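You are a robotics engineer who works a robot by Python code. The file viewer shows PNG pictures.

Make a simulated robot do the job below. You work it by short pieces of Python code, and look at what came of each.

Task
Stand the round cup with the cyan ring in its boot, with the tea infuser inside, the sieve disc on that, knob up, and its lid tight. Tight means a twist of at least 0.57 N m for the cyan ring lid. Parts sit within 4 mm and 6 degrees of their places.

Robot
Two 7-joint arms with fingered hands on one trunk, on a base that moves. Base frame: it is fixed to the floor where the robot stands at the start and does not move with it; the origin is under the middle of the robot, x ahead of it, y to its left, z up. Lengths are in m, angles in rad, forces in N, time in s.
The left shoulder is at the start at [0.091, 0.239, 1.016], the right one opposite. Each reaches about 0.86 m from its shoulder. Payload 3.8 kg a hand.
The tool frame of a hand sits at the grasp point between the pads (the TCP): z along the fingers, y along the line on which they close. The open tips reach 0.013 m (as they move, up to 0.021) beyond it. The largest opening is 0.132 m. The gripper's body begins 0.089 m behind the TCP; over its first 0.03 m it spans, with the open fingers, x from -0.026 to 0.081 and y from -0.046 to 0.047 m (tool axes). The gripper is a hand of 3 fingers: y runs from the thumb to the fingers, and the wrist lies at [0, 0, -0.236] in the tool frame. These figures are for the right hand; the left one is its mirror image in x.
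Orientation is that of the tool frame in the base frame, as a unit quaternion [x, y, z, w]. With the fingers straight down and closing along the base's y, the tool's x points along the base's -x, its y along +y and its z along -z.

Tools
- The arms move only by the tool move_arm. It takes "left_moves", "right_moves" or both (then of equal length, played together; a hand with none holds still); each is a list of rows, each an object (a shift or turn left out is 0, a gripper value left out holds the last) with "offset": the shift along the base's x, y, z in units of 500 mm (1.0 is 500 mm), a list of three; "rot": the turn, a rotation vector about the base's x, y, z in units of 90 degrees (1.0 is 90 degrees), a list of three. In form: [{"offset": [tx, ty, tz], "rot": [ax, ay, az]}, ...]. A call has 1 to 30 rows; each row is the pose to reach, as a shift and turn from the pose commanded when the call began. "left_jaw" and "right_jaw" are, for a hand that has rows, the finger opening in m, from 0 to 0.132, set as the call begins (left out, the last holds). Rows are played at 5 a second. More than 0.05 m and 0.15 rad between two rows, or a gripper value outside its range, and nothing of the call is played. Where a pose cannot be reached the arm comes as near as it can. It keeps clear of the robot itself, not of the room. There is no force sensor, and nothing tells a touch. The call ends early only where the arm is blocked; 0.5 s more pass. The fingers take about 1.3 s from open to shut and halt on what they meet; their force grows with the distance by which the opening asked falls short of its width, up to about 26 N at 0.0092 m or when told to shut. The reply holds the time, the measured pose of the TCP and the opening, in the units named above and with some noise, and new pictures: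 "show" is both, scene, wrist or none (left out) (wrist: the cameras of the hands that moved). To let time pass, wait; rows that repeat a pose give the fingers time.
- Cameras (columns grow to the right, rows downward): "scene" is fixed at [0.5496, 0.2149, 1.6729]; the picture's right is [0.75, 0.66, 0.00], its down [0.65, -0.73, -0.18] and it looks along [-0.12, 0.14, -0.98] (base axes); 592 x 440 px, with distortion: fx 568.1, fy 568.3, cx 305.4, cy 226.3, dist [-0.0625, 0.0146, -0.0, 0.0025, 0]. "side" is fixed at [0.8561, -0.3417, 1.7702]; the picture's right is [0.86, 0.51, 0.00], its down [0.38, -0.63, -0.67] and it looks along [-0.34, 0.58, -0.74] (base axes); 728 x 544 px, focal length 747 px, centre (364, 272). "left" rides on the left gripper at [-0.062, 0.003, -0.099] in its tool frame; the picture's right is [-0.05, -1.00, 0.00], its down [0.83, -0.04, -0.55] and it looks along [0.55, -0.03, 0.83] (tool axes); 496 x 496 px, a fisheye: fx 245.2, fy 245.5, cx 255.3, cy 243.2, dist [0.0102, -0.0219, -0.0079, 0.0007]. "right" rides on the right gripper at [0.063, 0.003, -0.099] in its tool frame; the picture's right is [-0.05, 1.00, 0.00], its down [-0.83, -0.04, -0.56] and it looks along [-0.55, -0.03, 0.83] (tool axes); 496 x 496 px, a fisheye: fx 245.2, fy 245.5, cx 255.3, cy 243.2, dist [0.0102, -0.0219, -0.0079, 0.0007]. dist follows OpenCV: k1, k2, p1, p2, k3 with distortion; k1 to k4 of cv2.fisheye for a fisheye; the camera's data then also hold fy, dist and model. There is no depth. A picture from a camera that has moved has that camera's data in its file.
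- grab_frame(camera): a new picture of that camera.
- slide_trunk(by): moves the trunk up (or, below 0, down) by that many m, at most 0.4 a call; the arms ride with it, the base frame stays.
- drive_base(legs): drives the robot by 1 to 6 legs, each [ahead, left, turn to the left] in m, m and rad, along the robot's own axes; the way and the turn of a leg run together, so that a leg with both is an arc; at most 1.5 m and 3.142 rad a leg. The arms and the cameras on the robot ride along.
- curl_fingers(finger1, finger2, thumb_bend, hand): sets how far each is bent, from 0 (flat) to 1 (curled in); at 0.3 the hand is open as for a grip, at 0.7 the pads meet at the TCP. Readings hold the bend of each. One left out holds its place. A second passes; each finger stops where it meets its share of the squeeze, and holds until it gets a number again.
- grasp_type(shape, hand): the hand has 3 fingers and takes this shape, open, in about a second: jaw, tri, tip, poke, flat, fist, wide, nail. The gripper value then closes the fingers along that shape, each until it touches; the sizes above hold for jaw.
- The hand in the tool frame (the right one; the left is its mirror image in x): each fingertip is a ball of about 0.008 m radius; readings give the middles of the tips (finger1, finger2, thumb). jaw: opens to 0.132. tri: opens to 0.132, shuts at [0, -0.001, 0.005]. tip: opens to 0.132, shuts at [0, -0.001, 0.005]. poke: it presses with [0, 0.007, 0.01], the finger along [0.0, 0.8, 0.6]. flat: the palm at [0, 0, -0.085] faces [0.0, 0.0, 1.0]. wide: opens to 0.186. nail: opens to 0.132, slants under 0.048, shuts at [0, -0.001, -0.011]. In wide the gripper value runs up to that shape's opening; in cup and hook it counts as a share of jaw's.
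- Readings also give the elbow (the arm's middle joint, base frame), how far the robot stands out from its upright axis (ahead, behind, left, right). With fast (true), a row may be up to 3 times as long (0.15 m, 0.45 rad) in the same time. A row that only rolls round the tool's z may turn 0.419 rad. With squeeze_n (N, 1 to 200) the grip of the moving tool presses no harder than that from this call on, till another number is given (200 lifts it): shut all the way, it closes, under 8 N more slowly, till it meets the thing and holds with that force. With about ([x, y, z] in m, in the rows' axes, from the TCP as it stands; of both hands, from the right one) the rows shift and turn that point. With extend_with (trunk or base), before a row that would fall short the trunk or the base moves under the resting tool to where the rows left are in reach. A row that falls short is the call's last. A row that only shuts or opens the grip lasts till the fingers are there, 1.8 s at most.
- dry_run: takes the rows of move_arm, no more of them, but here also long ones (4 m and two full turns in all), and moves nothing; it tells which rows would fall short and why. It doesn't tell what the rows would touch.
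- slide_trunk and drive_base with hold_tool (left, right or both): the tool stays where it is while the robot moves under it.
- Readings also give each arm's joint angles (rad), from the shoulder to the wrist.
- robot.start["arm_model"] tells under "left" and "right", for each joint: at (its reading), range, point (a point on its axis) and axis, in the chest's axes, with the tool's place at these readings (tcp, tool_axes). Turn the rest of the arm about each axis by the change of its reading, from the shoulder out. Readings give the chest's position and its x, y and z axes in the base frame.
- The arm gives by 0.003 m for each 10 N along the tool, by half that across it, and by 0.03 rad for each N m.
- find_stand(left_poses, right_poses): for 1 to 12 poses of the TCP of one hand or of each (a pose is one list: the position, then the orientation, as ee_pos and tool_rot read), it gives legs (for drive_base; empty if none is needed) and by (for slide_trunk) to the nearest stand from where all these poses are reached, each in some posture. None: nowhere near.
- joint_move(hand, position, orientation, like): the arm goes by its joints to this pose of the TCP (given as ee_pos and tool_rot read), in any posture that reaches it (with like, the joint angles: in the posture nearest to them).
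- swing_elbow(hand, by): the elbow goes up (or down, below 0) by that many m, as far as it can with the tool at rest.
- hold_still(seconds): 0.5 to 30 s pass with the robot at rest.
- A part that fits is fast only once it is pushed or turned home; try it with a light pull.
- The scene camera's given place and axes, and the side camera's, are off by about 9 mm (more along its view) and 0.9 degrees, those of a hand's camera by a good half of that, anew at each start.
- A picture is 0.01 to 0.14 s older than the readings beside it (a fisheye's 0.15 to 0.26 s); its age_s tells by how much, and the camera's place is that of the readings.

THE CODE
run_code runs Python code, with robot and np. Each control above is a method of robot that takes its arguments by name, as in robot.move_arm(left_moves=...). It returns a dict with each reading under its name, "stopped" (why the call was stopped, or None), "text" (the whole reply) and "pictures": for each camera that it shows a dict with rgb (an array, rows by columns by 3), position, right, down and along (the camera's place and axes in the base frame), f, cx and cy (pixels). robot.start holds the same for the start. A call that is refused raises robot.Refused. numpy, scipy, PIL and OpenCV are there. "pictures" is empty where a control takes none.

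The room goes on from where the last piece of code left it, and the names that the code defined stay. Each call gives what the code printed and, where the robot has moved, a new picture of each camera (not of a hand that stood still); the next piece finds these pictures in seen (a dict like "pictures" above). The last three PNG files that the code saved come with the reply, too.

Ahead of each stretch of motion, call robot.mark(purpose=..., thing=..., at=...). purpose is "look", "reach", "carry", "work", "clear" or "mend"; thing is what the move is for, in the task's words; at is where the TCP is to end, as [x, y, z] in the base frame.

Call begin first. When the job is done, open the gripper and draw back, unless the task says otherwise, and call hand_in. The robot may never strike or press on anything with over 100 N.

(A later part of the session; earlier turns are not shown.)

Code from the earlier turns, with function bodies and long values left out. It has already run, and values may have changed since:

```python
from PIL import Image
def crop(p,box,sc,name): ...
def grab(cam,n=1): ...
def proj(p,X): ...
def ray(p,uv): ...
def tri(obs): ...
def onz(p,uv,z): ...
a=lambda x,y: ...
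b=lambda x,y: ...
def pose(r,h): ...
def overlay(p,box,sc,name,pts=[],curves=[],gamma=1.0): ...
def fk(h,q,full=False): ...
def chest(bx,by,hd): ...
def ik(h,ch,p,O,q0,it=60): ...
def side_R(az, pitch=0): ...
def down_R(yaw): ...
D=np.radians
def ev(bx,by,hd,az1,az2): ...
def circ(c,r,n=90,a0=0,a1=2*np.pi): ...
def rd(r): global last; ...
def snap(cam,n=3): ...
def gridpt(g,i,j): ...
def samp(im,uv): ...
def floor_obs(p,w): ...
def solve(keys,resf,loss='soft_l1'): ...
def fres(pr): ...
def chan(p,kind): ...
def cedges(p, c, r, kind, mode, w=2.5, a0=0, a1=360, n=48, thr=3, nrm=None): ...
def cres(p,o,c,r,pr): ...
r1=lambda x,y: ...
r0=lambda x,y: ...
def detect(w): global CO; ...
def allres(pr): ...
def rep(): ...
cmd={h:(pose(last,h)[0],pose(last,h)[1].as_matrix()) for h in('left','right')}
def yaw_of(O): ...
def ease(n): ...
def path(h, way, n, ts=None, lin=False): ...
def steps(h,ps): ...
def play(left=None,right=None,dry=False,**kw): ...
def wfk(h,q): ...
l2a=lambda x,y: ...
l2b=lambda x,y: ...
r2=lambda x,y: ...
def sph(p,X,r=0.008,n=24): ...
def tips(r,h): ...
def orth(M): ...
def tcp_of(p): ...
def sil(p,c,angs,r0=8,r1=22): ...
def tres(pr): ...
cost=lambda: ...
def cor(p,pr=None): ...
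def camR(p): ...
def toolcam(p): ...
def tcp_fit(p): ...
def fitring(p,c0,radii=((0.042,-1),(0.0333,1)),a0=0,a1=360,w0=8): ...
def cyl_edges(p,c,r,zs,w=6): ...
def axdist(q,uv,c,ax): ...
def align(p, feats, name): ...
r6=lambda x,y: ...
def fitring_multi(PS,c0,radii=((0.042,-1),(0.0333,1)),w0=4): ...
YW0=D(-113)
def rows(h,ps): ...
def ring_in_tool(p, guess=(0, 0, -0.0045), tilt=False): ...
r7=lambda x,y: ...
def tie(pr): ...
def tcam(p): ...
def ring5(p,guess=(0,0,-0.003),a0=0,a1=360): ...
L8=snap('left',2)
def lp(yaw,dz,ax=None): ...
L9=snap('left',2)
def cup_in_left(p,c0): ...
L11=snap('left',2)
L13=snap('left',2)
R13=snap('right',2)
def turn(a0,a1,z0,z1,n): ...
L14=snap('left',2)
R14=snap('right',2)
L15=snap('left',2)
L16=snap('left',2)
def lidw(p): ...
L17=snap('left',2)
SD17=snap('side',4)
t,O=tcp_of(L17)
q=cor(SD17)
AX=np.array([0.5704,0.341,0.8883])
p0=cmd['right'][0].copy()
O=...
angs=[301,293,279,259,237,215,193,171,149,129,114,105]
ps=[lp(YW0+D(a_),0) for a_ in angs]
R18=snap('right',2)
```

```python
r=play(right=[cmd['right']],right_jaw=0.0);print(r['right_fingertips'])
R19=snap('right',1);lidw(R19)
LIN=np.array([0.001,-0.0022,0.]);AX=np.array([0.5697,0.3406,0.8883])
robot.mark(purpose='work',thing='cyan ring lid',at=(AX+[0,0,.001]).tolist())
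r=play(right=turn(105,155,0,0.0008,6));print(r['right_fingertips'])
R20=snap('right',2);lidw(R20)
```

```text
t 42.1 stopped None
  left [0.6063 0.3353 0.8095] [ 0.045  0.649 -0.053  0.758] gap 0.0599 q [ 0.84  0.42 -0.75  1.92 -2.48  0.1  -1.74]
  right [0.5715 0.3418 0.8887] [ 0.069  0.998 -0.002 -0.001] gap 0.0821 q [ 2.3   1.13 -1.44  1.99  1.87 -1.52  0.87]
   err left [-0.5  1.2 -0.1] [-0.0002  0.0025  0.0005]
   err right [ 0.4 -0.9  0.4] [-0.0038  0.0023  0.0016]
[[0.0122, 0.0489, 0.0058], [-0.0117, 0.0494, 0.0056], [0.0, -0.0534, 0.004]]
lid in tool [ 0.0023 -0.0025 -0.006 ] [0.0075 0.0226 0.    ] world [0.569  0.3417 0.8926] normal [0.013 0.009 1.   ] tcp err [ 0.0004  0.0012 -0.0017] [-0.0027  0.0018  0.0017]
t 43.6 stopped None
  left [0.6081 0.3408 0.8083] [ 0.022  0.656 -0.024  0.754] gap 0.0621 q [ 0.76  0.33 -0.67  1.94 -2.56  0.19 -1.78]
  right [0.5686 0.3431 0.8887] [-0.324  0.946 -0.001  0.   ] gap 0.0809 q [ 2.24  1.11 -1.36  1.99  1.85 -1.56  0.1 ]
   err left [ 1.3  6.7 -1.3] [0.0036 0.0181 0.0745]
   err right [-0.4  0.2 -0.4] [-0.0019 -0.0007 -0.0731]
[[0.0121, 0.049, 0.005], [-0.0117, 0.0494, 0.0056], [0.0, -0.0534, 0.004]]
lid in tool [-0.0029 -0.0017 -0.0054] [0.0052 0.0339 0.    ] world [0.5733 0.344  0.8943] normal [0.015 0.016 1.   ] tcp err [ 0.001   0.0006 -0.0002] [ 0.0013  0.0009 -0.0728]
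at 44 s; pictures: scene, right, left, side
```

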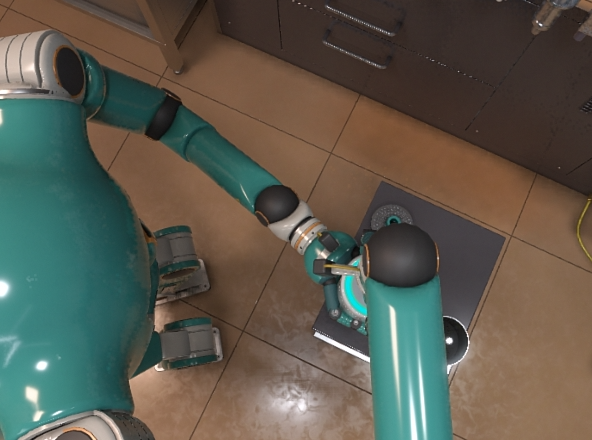

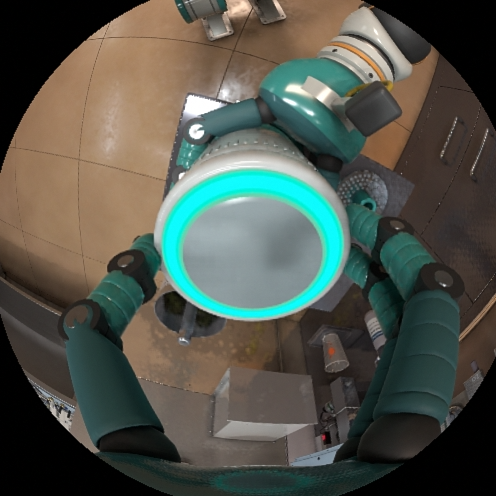

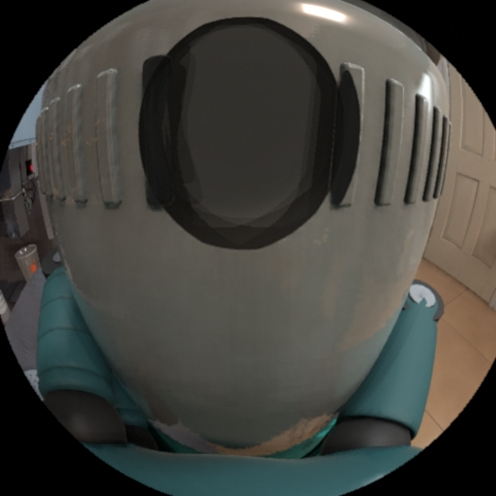

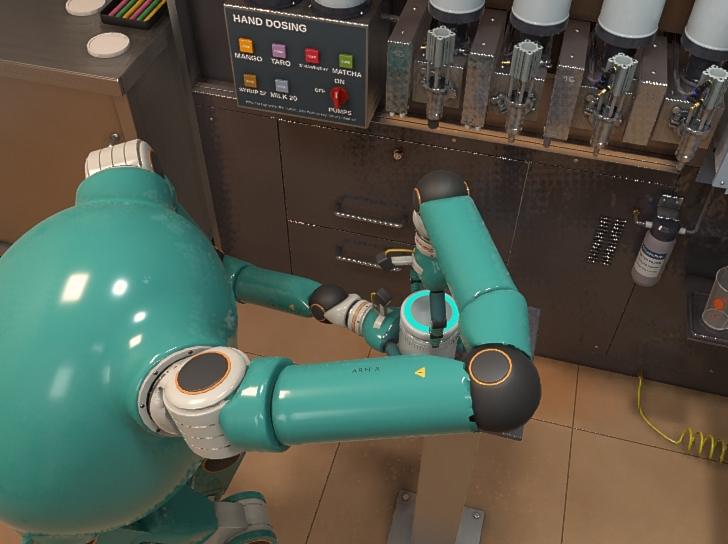

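```python
LIN=np.array([-0.003,-0.0015,0.]);AX=np.array([0.5697,0.3406,0.8883])
robot.mark(purpose='work',thing='cyan ring lid',at=(AX+[0,0,.01]).tolist())
ps=[lp(YW0+D(a_),z) for a_,z in((150,.001),(147.5,.002),(147.5,.004),(147.5,.006),(147.5,.008),(147.5,.010))]
r=play(right=ps);print(r['right_fingertips'])
R21=snap('right',2);L21=snap('left',2);lidw(R21)
SD21=snap('side',4);crop(SD21,(360,275,475,395),10,'b.png')
```

```text
t 45.1 stopped None
  left [0.6066 0.3365 0.8125] [ 0.038  0.653 -0.039  0.756] gap 0.0613 q [ 0.8   0.38 -0.71  1.94 -2.52  0.16 -1.76]
  right [0.5652 0.3395 0.8931] [-0.283  0.959 -0.003 -0.001] gap 0.0808 q [ 2.25  1.11 -1.36  2.    1.87 -1.57  0.19]
   err left [-0.2  2.4  2.9] [0.0079 0.0106 0.0309]
   err right [-1.2 -0.6 -5.2] [-0.0063  0.0001 -0.0282]
[[0.0121, 0.049, 0.005], [-0.0117, 0.0494, 0.0056], [0.0003, -0.0526, 0.0036]]
lid in tool [-0.003  -0.0017 -0.0051] [0.0059 0.0222 0.    ] world [0.5712 0.3406 0.8977] normal [0.005 0.016 1.   ] tcp err [ 0.0014  0.0002 -0.0057] [-0.0051 -0.0006 -0.0267]
at 45 s; pictures: scene, right, left, side, b.png
```

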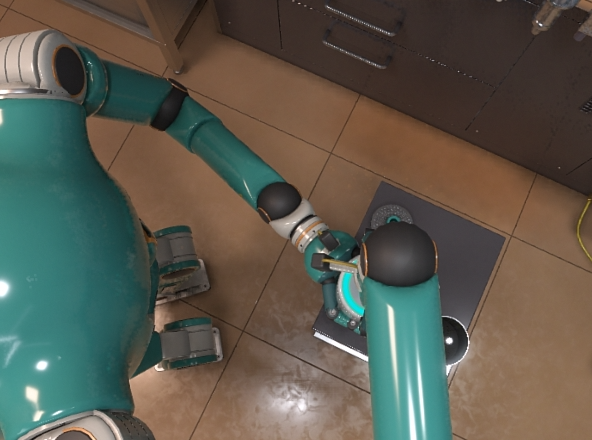

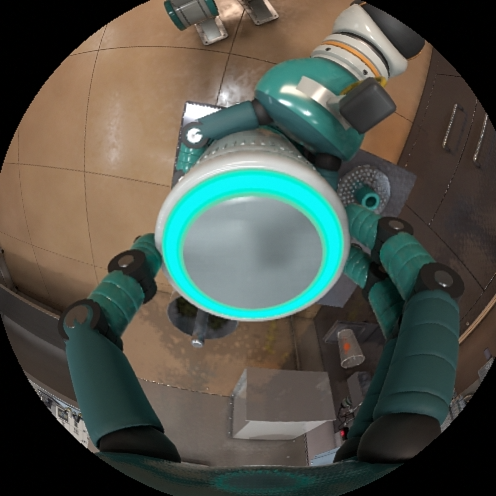

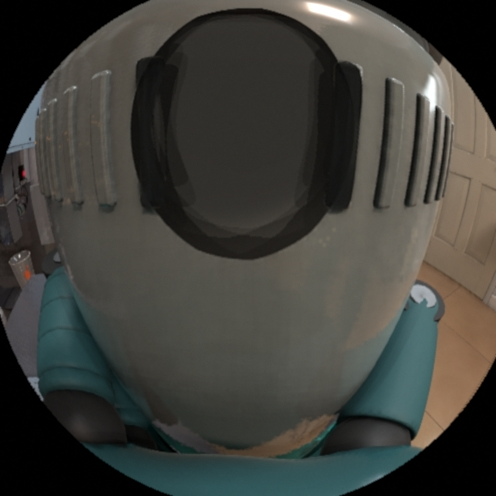

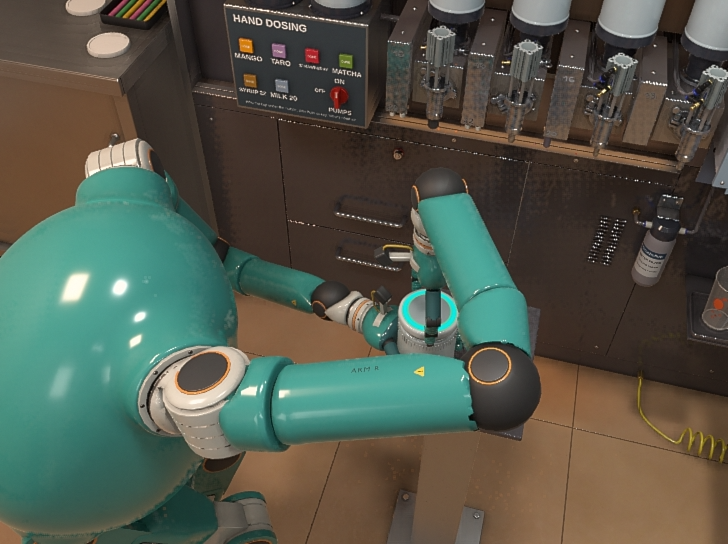

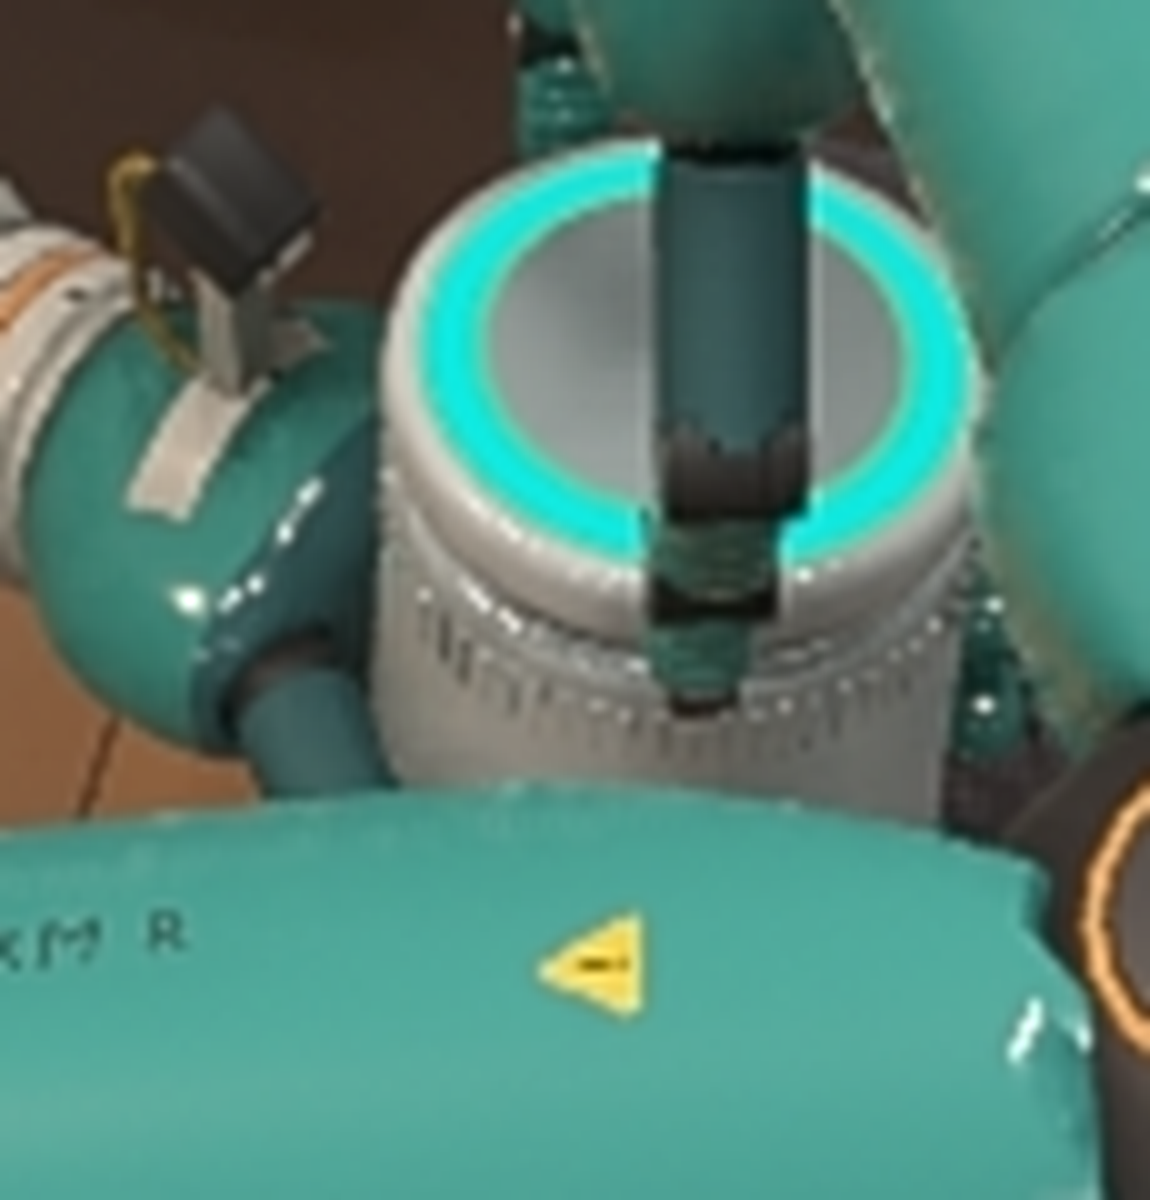

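```python
robot.mark(purpose='work',thing='cyan ring lid',at=(AX+[0,0,.01]).tolist())
ps=[lp(YW0+D(a_),.010) for a_ in(146,144.5,143.5,142.5)]
r=play(right=ps);print(r['right_fingertips'])
R22=snap('right',2);L22=snap('left',2);lidw(R22)
SD22=snap('side',4);crop(SD22,(360,275,475,395),10,'b.png')
overlay(L22,(330,0,496,160),6,'a.png',gamma=.6)
```

```text
t 46.4 stopped None
  left [0.6061 0.3355 0.8143] [ 0.045  0.652 -0.05   0.755] gap 0.0608 q [ 0.83  0.41 -0.73  1.94 -2.5   0.14 -1.74]
  right [0.5663 0.3394 0.8945] [-0.253  0.967  0.     0.   ] gap 0.0805 q [ 2.28  1.12 -1.39  2.    1.88 -1.55  0.25]
   err left [-0.7  1.4  4.7] [0.0042 0.0106 0.005 ]
   err right [-0.1 -1.  -3.8] [ 0.      0.     -0.0031]
[[0.0121, 0.049, 0.005], [-0.0117, 0.0494, 0.0056], [0.0003, -0.0526, 0.0036]]
lid in tool [-0.0031 -0.0018 -0.005 ] [0.0046 0.0261 0.    ] world [0.5714 0.3406 0.8997] normal [0.009 0.014 1.   ] tcp err [ 0.0015  0.0002 -0.0036] [-0.0027 -0.0007 -0.0011]
at 46 s; pictures: scene, right, side, b.png, a.png
```

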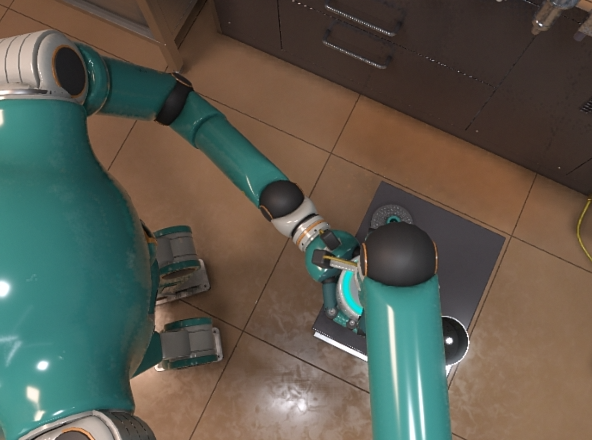

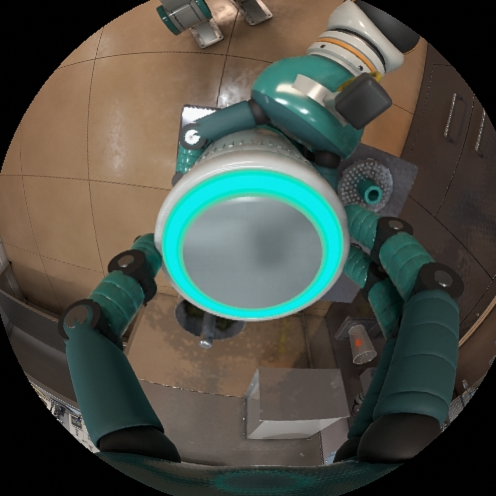

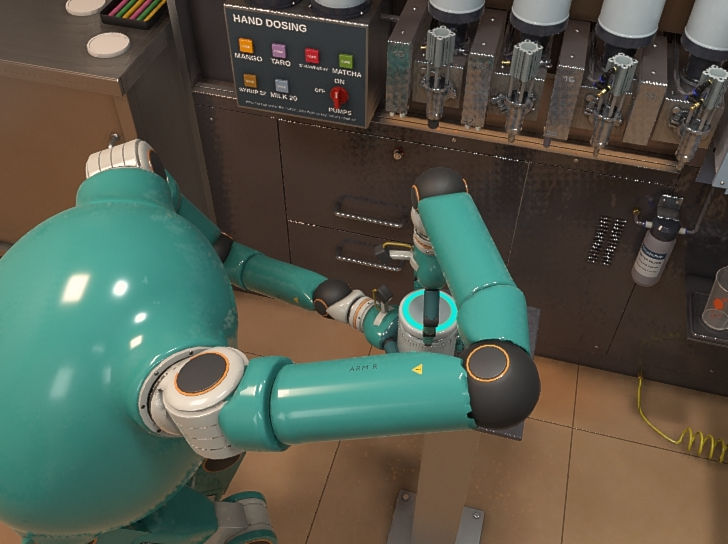

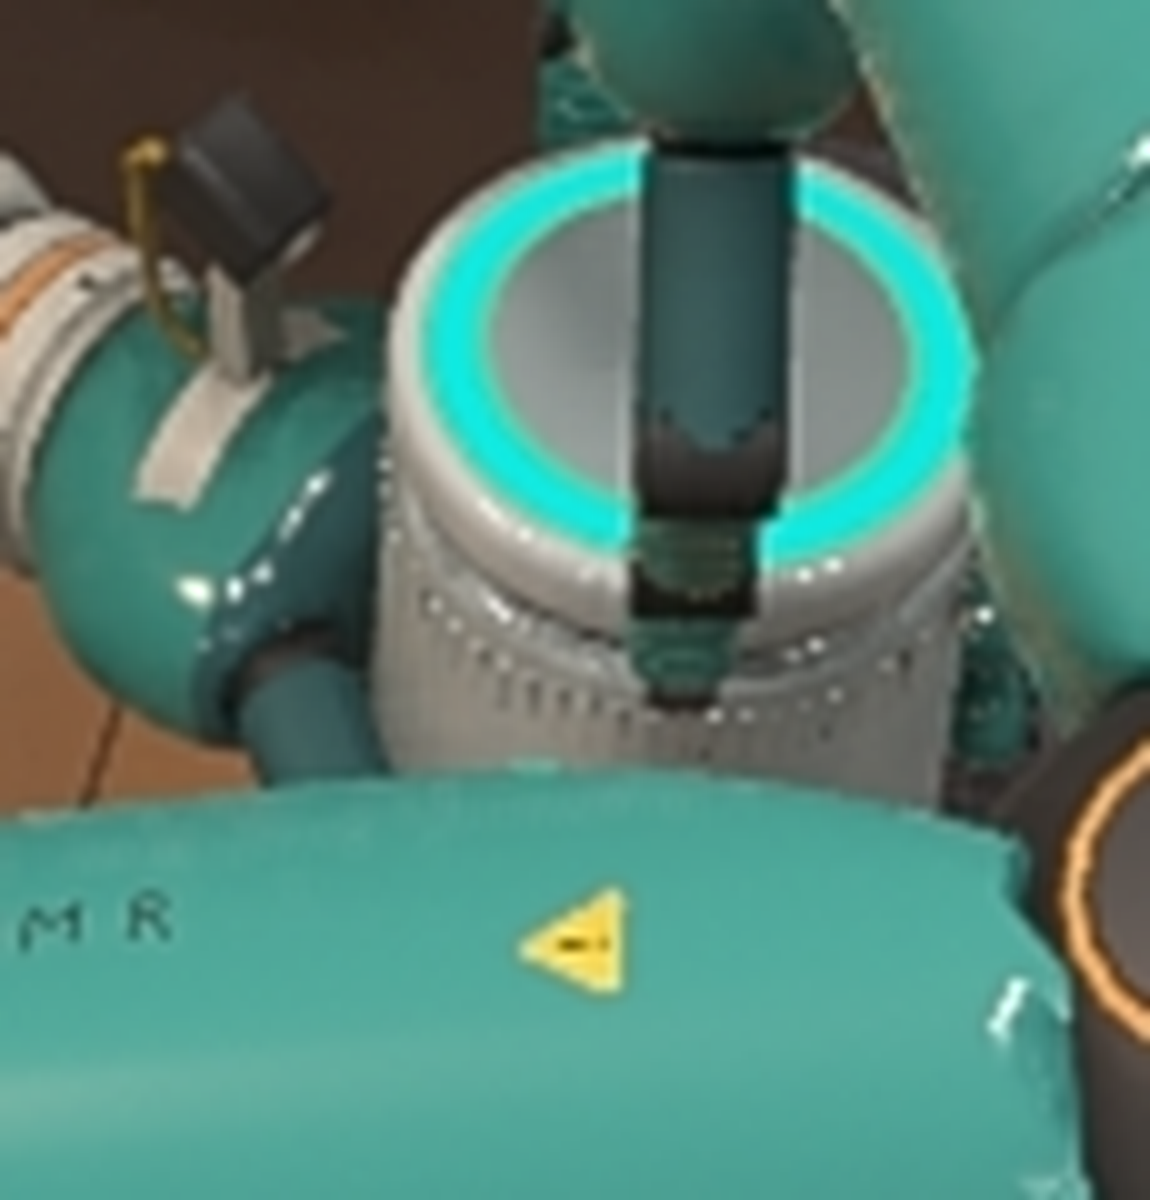

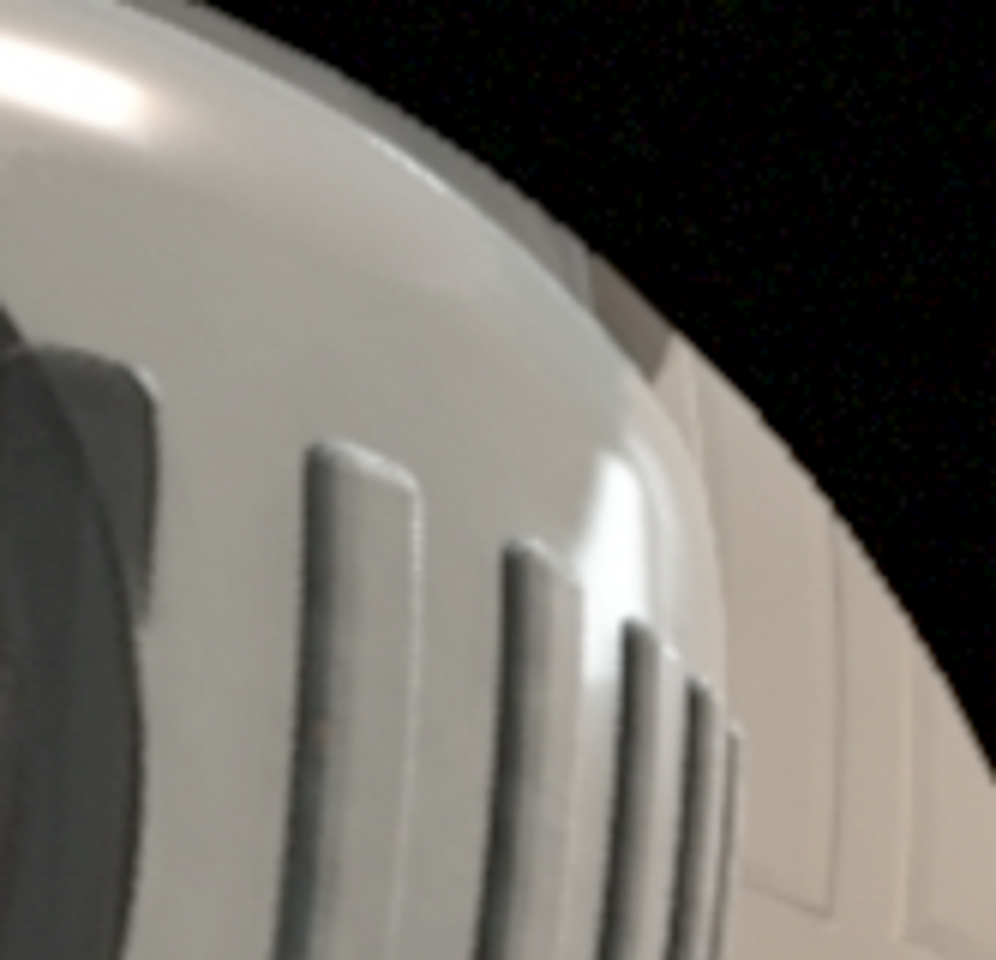

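```python
def rz(p,uv,c):
    q=cor(p);d=ray(q,uv);out=[]
    for dd in d:
        s_=((np.array(c[:2])-q['position'][:2])@dd[:2])/(dd[:2]@dd[:2]);X=q['position']+s_*dd;out.append((np.linalg.norm(X[:2]-c[:2]),X[2],np.degrees(np.arctan2(X[1]-c[1],X[0]-c[0]))))
    return np.array(out).round(4)
print(rz(L22,[(330+x/6,y/6) for x,y in((722,600),(715,500),(690,430),(652,385),(665,350),(672,332),(592,305),(590,255))],np.array([0.5706,0.3406])))
ims=[]
for p in(L11,L13,L14,L15,L16,L17,L21,L22):
    g_=(255*(p['rgb']/255.)**.6).astype(np.uint8)
    ims.append(np.hstack([g_[20:130,30:140],g_[0:110,360:470]]))
im=np.vstack([np.hstack(ims[i:i+2]) for i in range(0,8,2)]);Image.fromarray(im).resize((440*3,440*3),Image.BICUBIC).save('a.png')
overlay(L8,(300,60,400,140),12,'b.png',gamma=.6)
overlay(L9,(130,70,260,130),10,'c.png',gamma=.5)
```

```text
[[ 4.800000e-02  8.712000e-01 -1.422641e+02]
 [ 4.790000e-02  8.743000e-01 -1.421449e+02]
 [ 4.730000e-02  8.767000e-01 -1.413312e+02]
 [ 4.620000e-02  8.784000e-01 -1.399096e+02]
 [ 4.680000e-02  8.796000e-01 -1.406695e+02]
 [ 4.710000e-02  8.802000e-01 -1.411013e+02]
 [ 4.440000e-02  8.817000e-01 -1.377723e+02]
 [ 4.470000e-02  8.837000e-01 -1.380371e+02]]
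at 46 s; pictures: a.png, b.png, c.png
```

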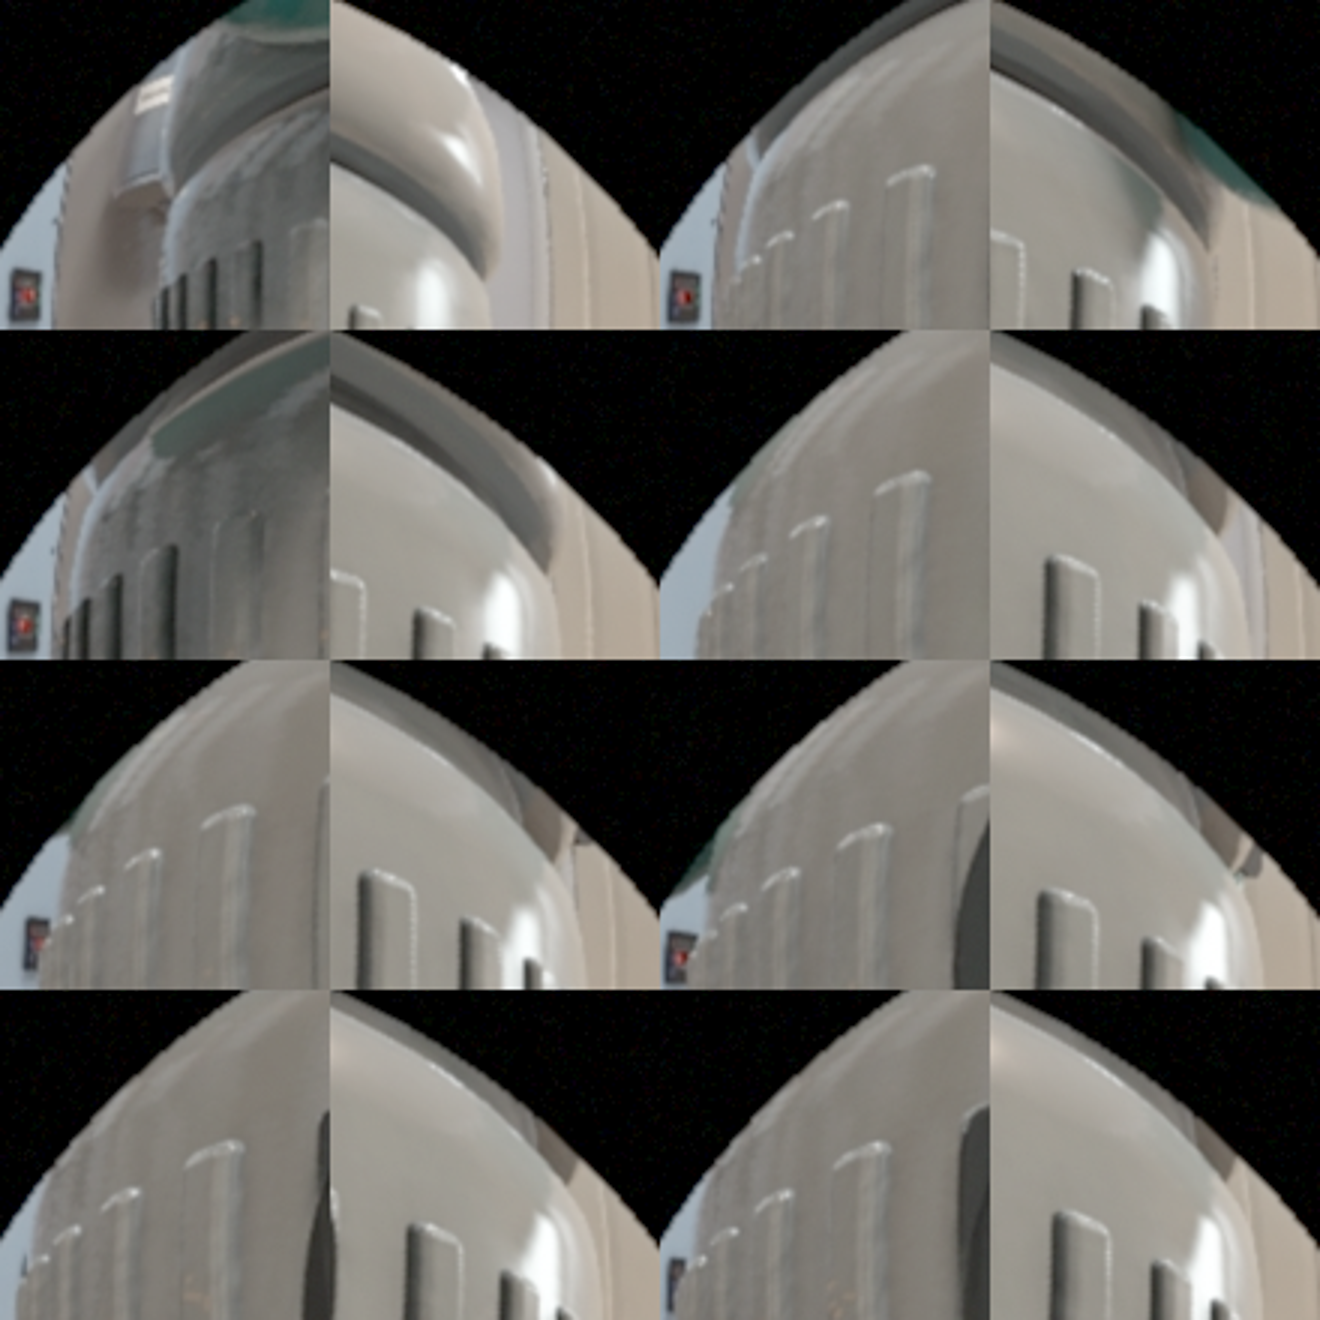

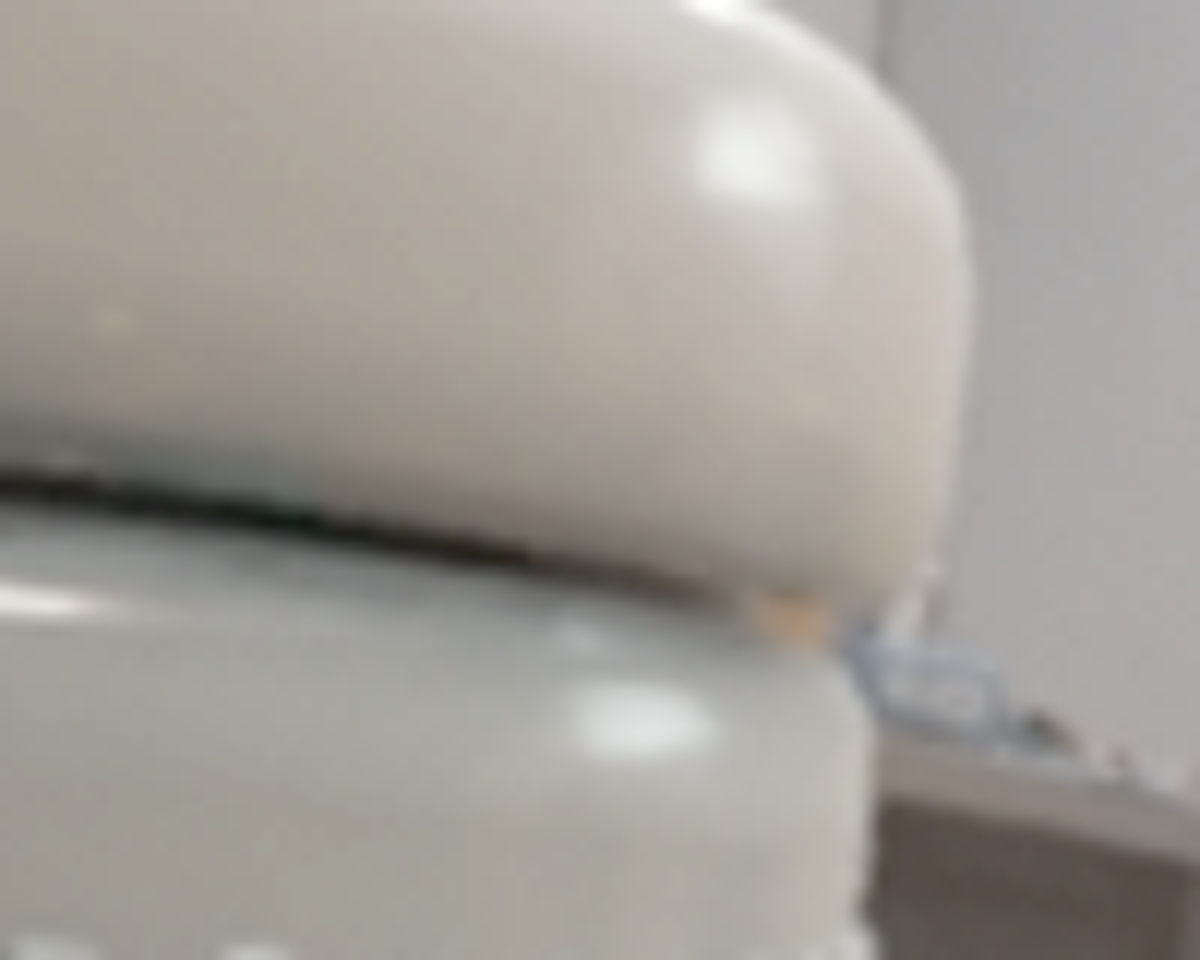

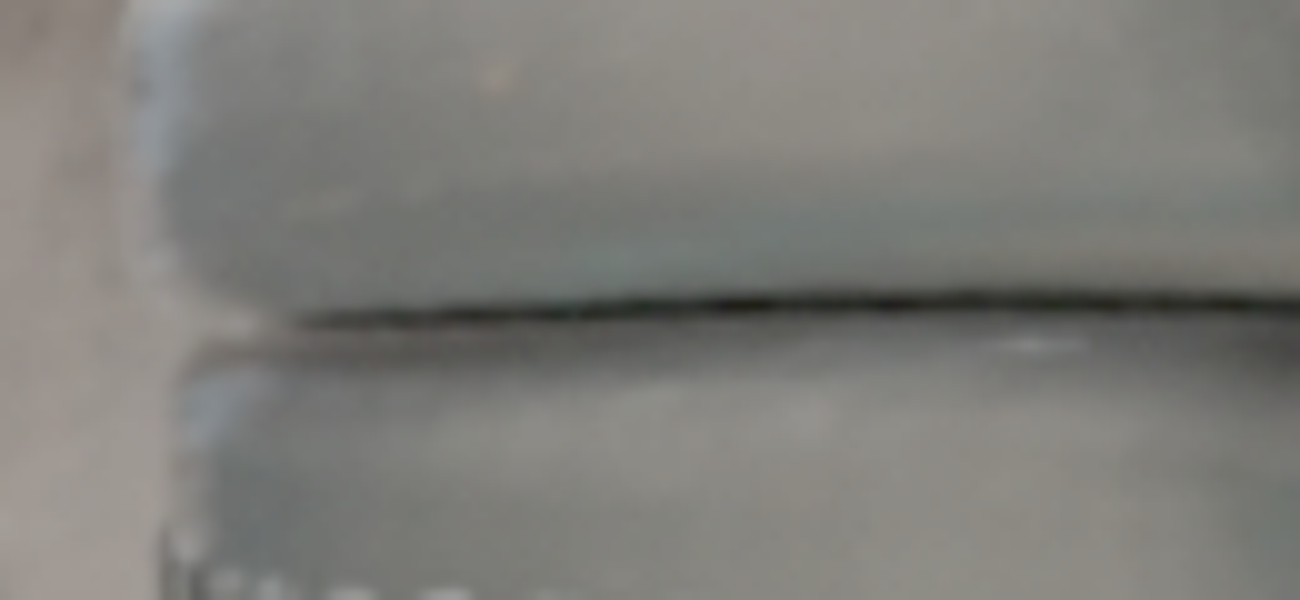

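```python
robot.mark(purpose='mend',thing='cyan ring lid',at=(AX+[0,0,.01]).tolist())
ps=[lp(YW0+D(a_),.010) for a_ in(140,137,134,131,128.5)]
r=play(right=ps);print(r['right_fingertips'])
R23=snap('right',2);L23=snap('left',2);lidw(R23)
SD23=snap('side',4);crop(SD23,(360,275,475,395),10,'b.png')
```

```text
t 47.6 stopped None
  left [0.6064 0.3342 0.8096] [ 0.046  0.65  -0.053  0.757] gap 0.0608 q [ 0.83  0.42 -0.74  1.93 -2.49  0.11 -1.74]
  right [0.5665 0.3409 0.8978] [-0.136  0.991  0.001  0.001] gap 0.0804 q [ 2.3   1.12 -1.4   1.99  1.88 -1.55  0.48]
   err left [-0.4  0.1  0. ] [ 0.0015  0.0052 -0.0008]
   err right [ 0.1 -0.3 -0.5] [ 0.0023 -0.0017  0.0022]
[[0.0122, 0.0469, 0.0053], [-0.0117, 0.0494, 0.0056], [0.0003, -0.0526, 0.0036]]
lid in tool [-0.0032 -0.0019 -0.0055] [0.0067 0.0241 0.    ] world [0.5719 0.3399 0.903 ] normal [0.011 0.006 1.   ] tcp err [ 0.0019 -0.0003 -0.0008] [0.0035 0.0007 0.001 ]
at 48 s; pictures: scene, right, left, side, b.png
```

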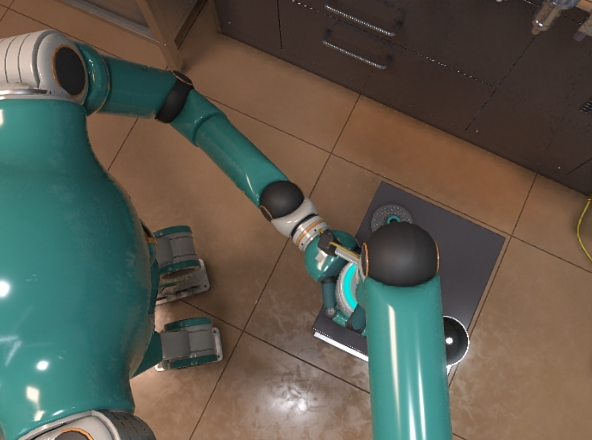

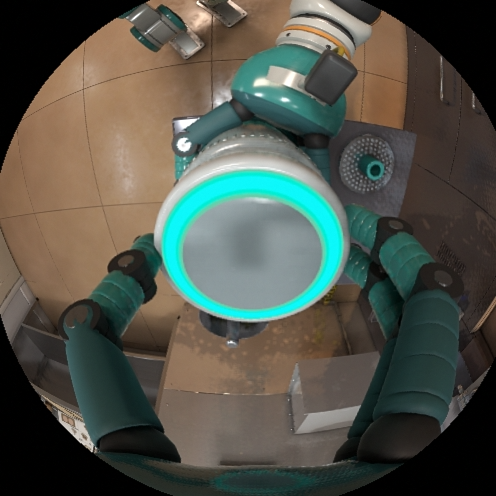

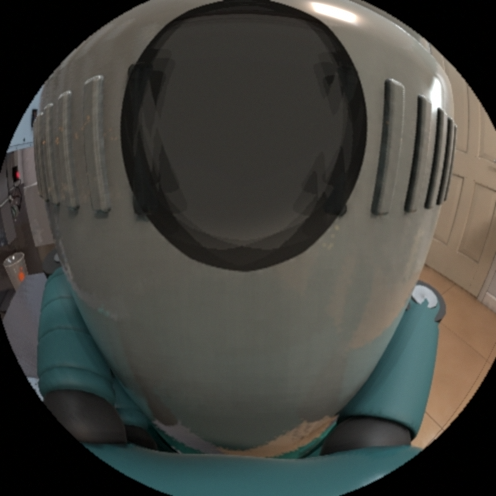

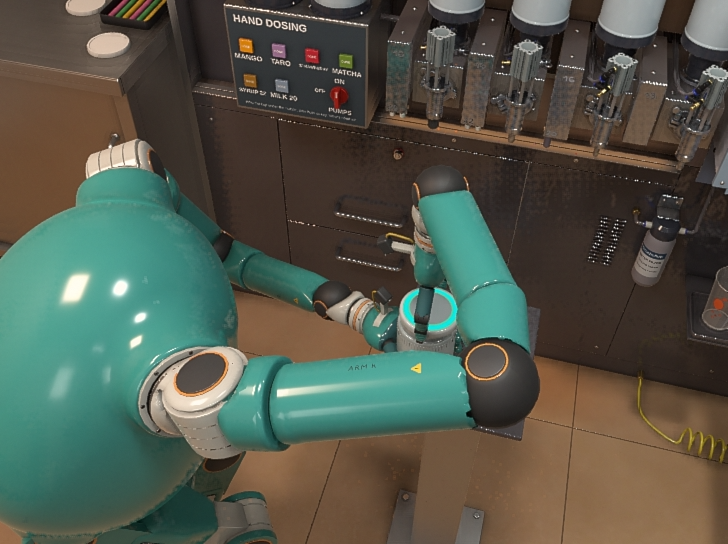

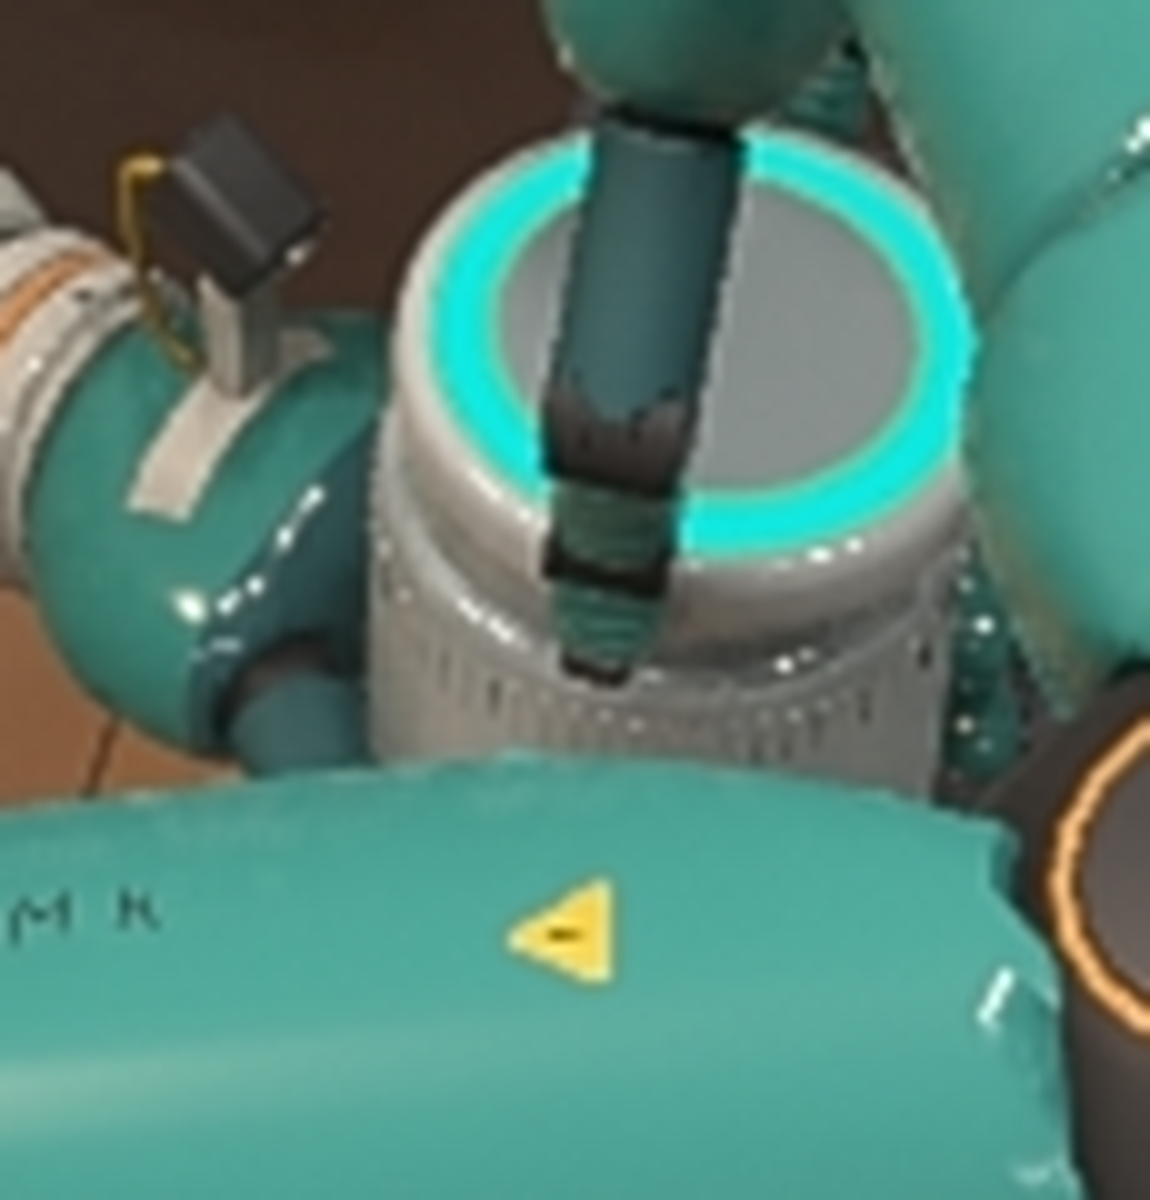

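```python
YREL=YW0+D(128.5)   # hand yaw at which the lid left the thread
O=down_R(YREL);p0=cmd['right'][0].copy()
REST=np.array([0.640,0.495]);gr=np.r_[REST,0.7485]-O@np.array([-0.0038,-0.0016,0])
robot.mark(purpose='carry',thing='cyan ring lid',at=gr.tolist())
way=[(p0+[0,0,0.022],O),(p0+[0.018,0.04,0.036],O),(gr+[-0.008,-0.02,0.165],O),(gr+[0,0,0.09],O),(gr+[0,0,0.022],O)]
ps=path('right',way,16,ts=[0,.2,.37,.62,.8,1]);print(steps('right',ps))
r=play(right=ps+[(gr,O)],dry=True)
if 'every row' in r['text']:
    r=play(right=ps);print(r['right_fingertips'])
    R24=snap('right',2);L24=snap('left',2);lidw(R24)
    SD24=snap('side',4);SC24=snap('scene',4);crop(SD24,(360,240,560,420),6,'b.png');crop(SC24,(300,190,500,370),6,'a.png')
```

```text
(np.float64(0.038), 0.0)
every row is in reach
right fingertips at the last pose, as now bent (base frame): [[0.612, 0.537, 0.743], [0.635, 0.545, 0.743], [0.651, 0.444, 0.744]]
t 51.1 stopped None
  left [0.6067 0.3342 0.8098] [ 0.046  0.648 -0.053  0.758] gap 0.0605 q [ 0.84  0.42 -0.75  1.92 -2.5   0.1  -1.73]
  right [0.6347 0.4951 0.7706] [-0.136  0.991  0.001  0.001] gap 0.0804 q [ 2.09  0.73 -1.51  1.22  1.7  -1.41  0.04]
   err left [-0.1  0.1  0.2] [ 0.0012  0.0008 -0.0009]
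   err right [-1.2 -0.4  0.1] [ 0.0023 -0.0017  0.0022]
[[0.0122, 0.0469, 0.0053], [-0.0117, 0.0494, 0.0056], [0.0003, -0.0526, 0.0036]]
lid in tool [-0.0033 -0.0018 -0.0056] [0.0066 0.0252 0.    ] world [0.641  0.4948 0.7763] normal [0.01  0.007 1.   ] tcp err [0.0015 0.0001 0.0002] [ 0.0034 -0.0011  0.0034]
at 51 s; pictures: scene, right, side, b.png, a.png
```

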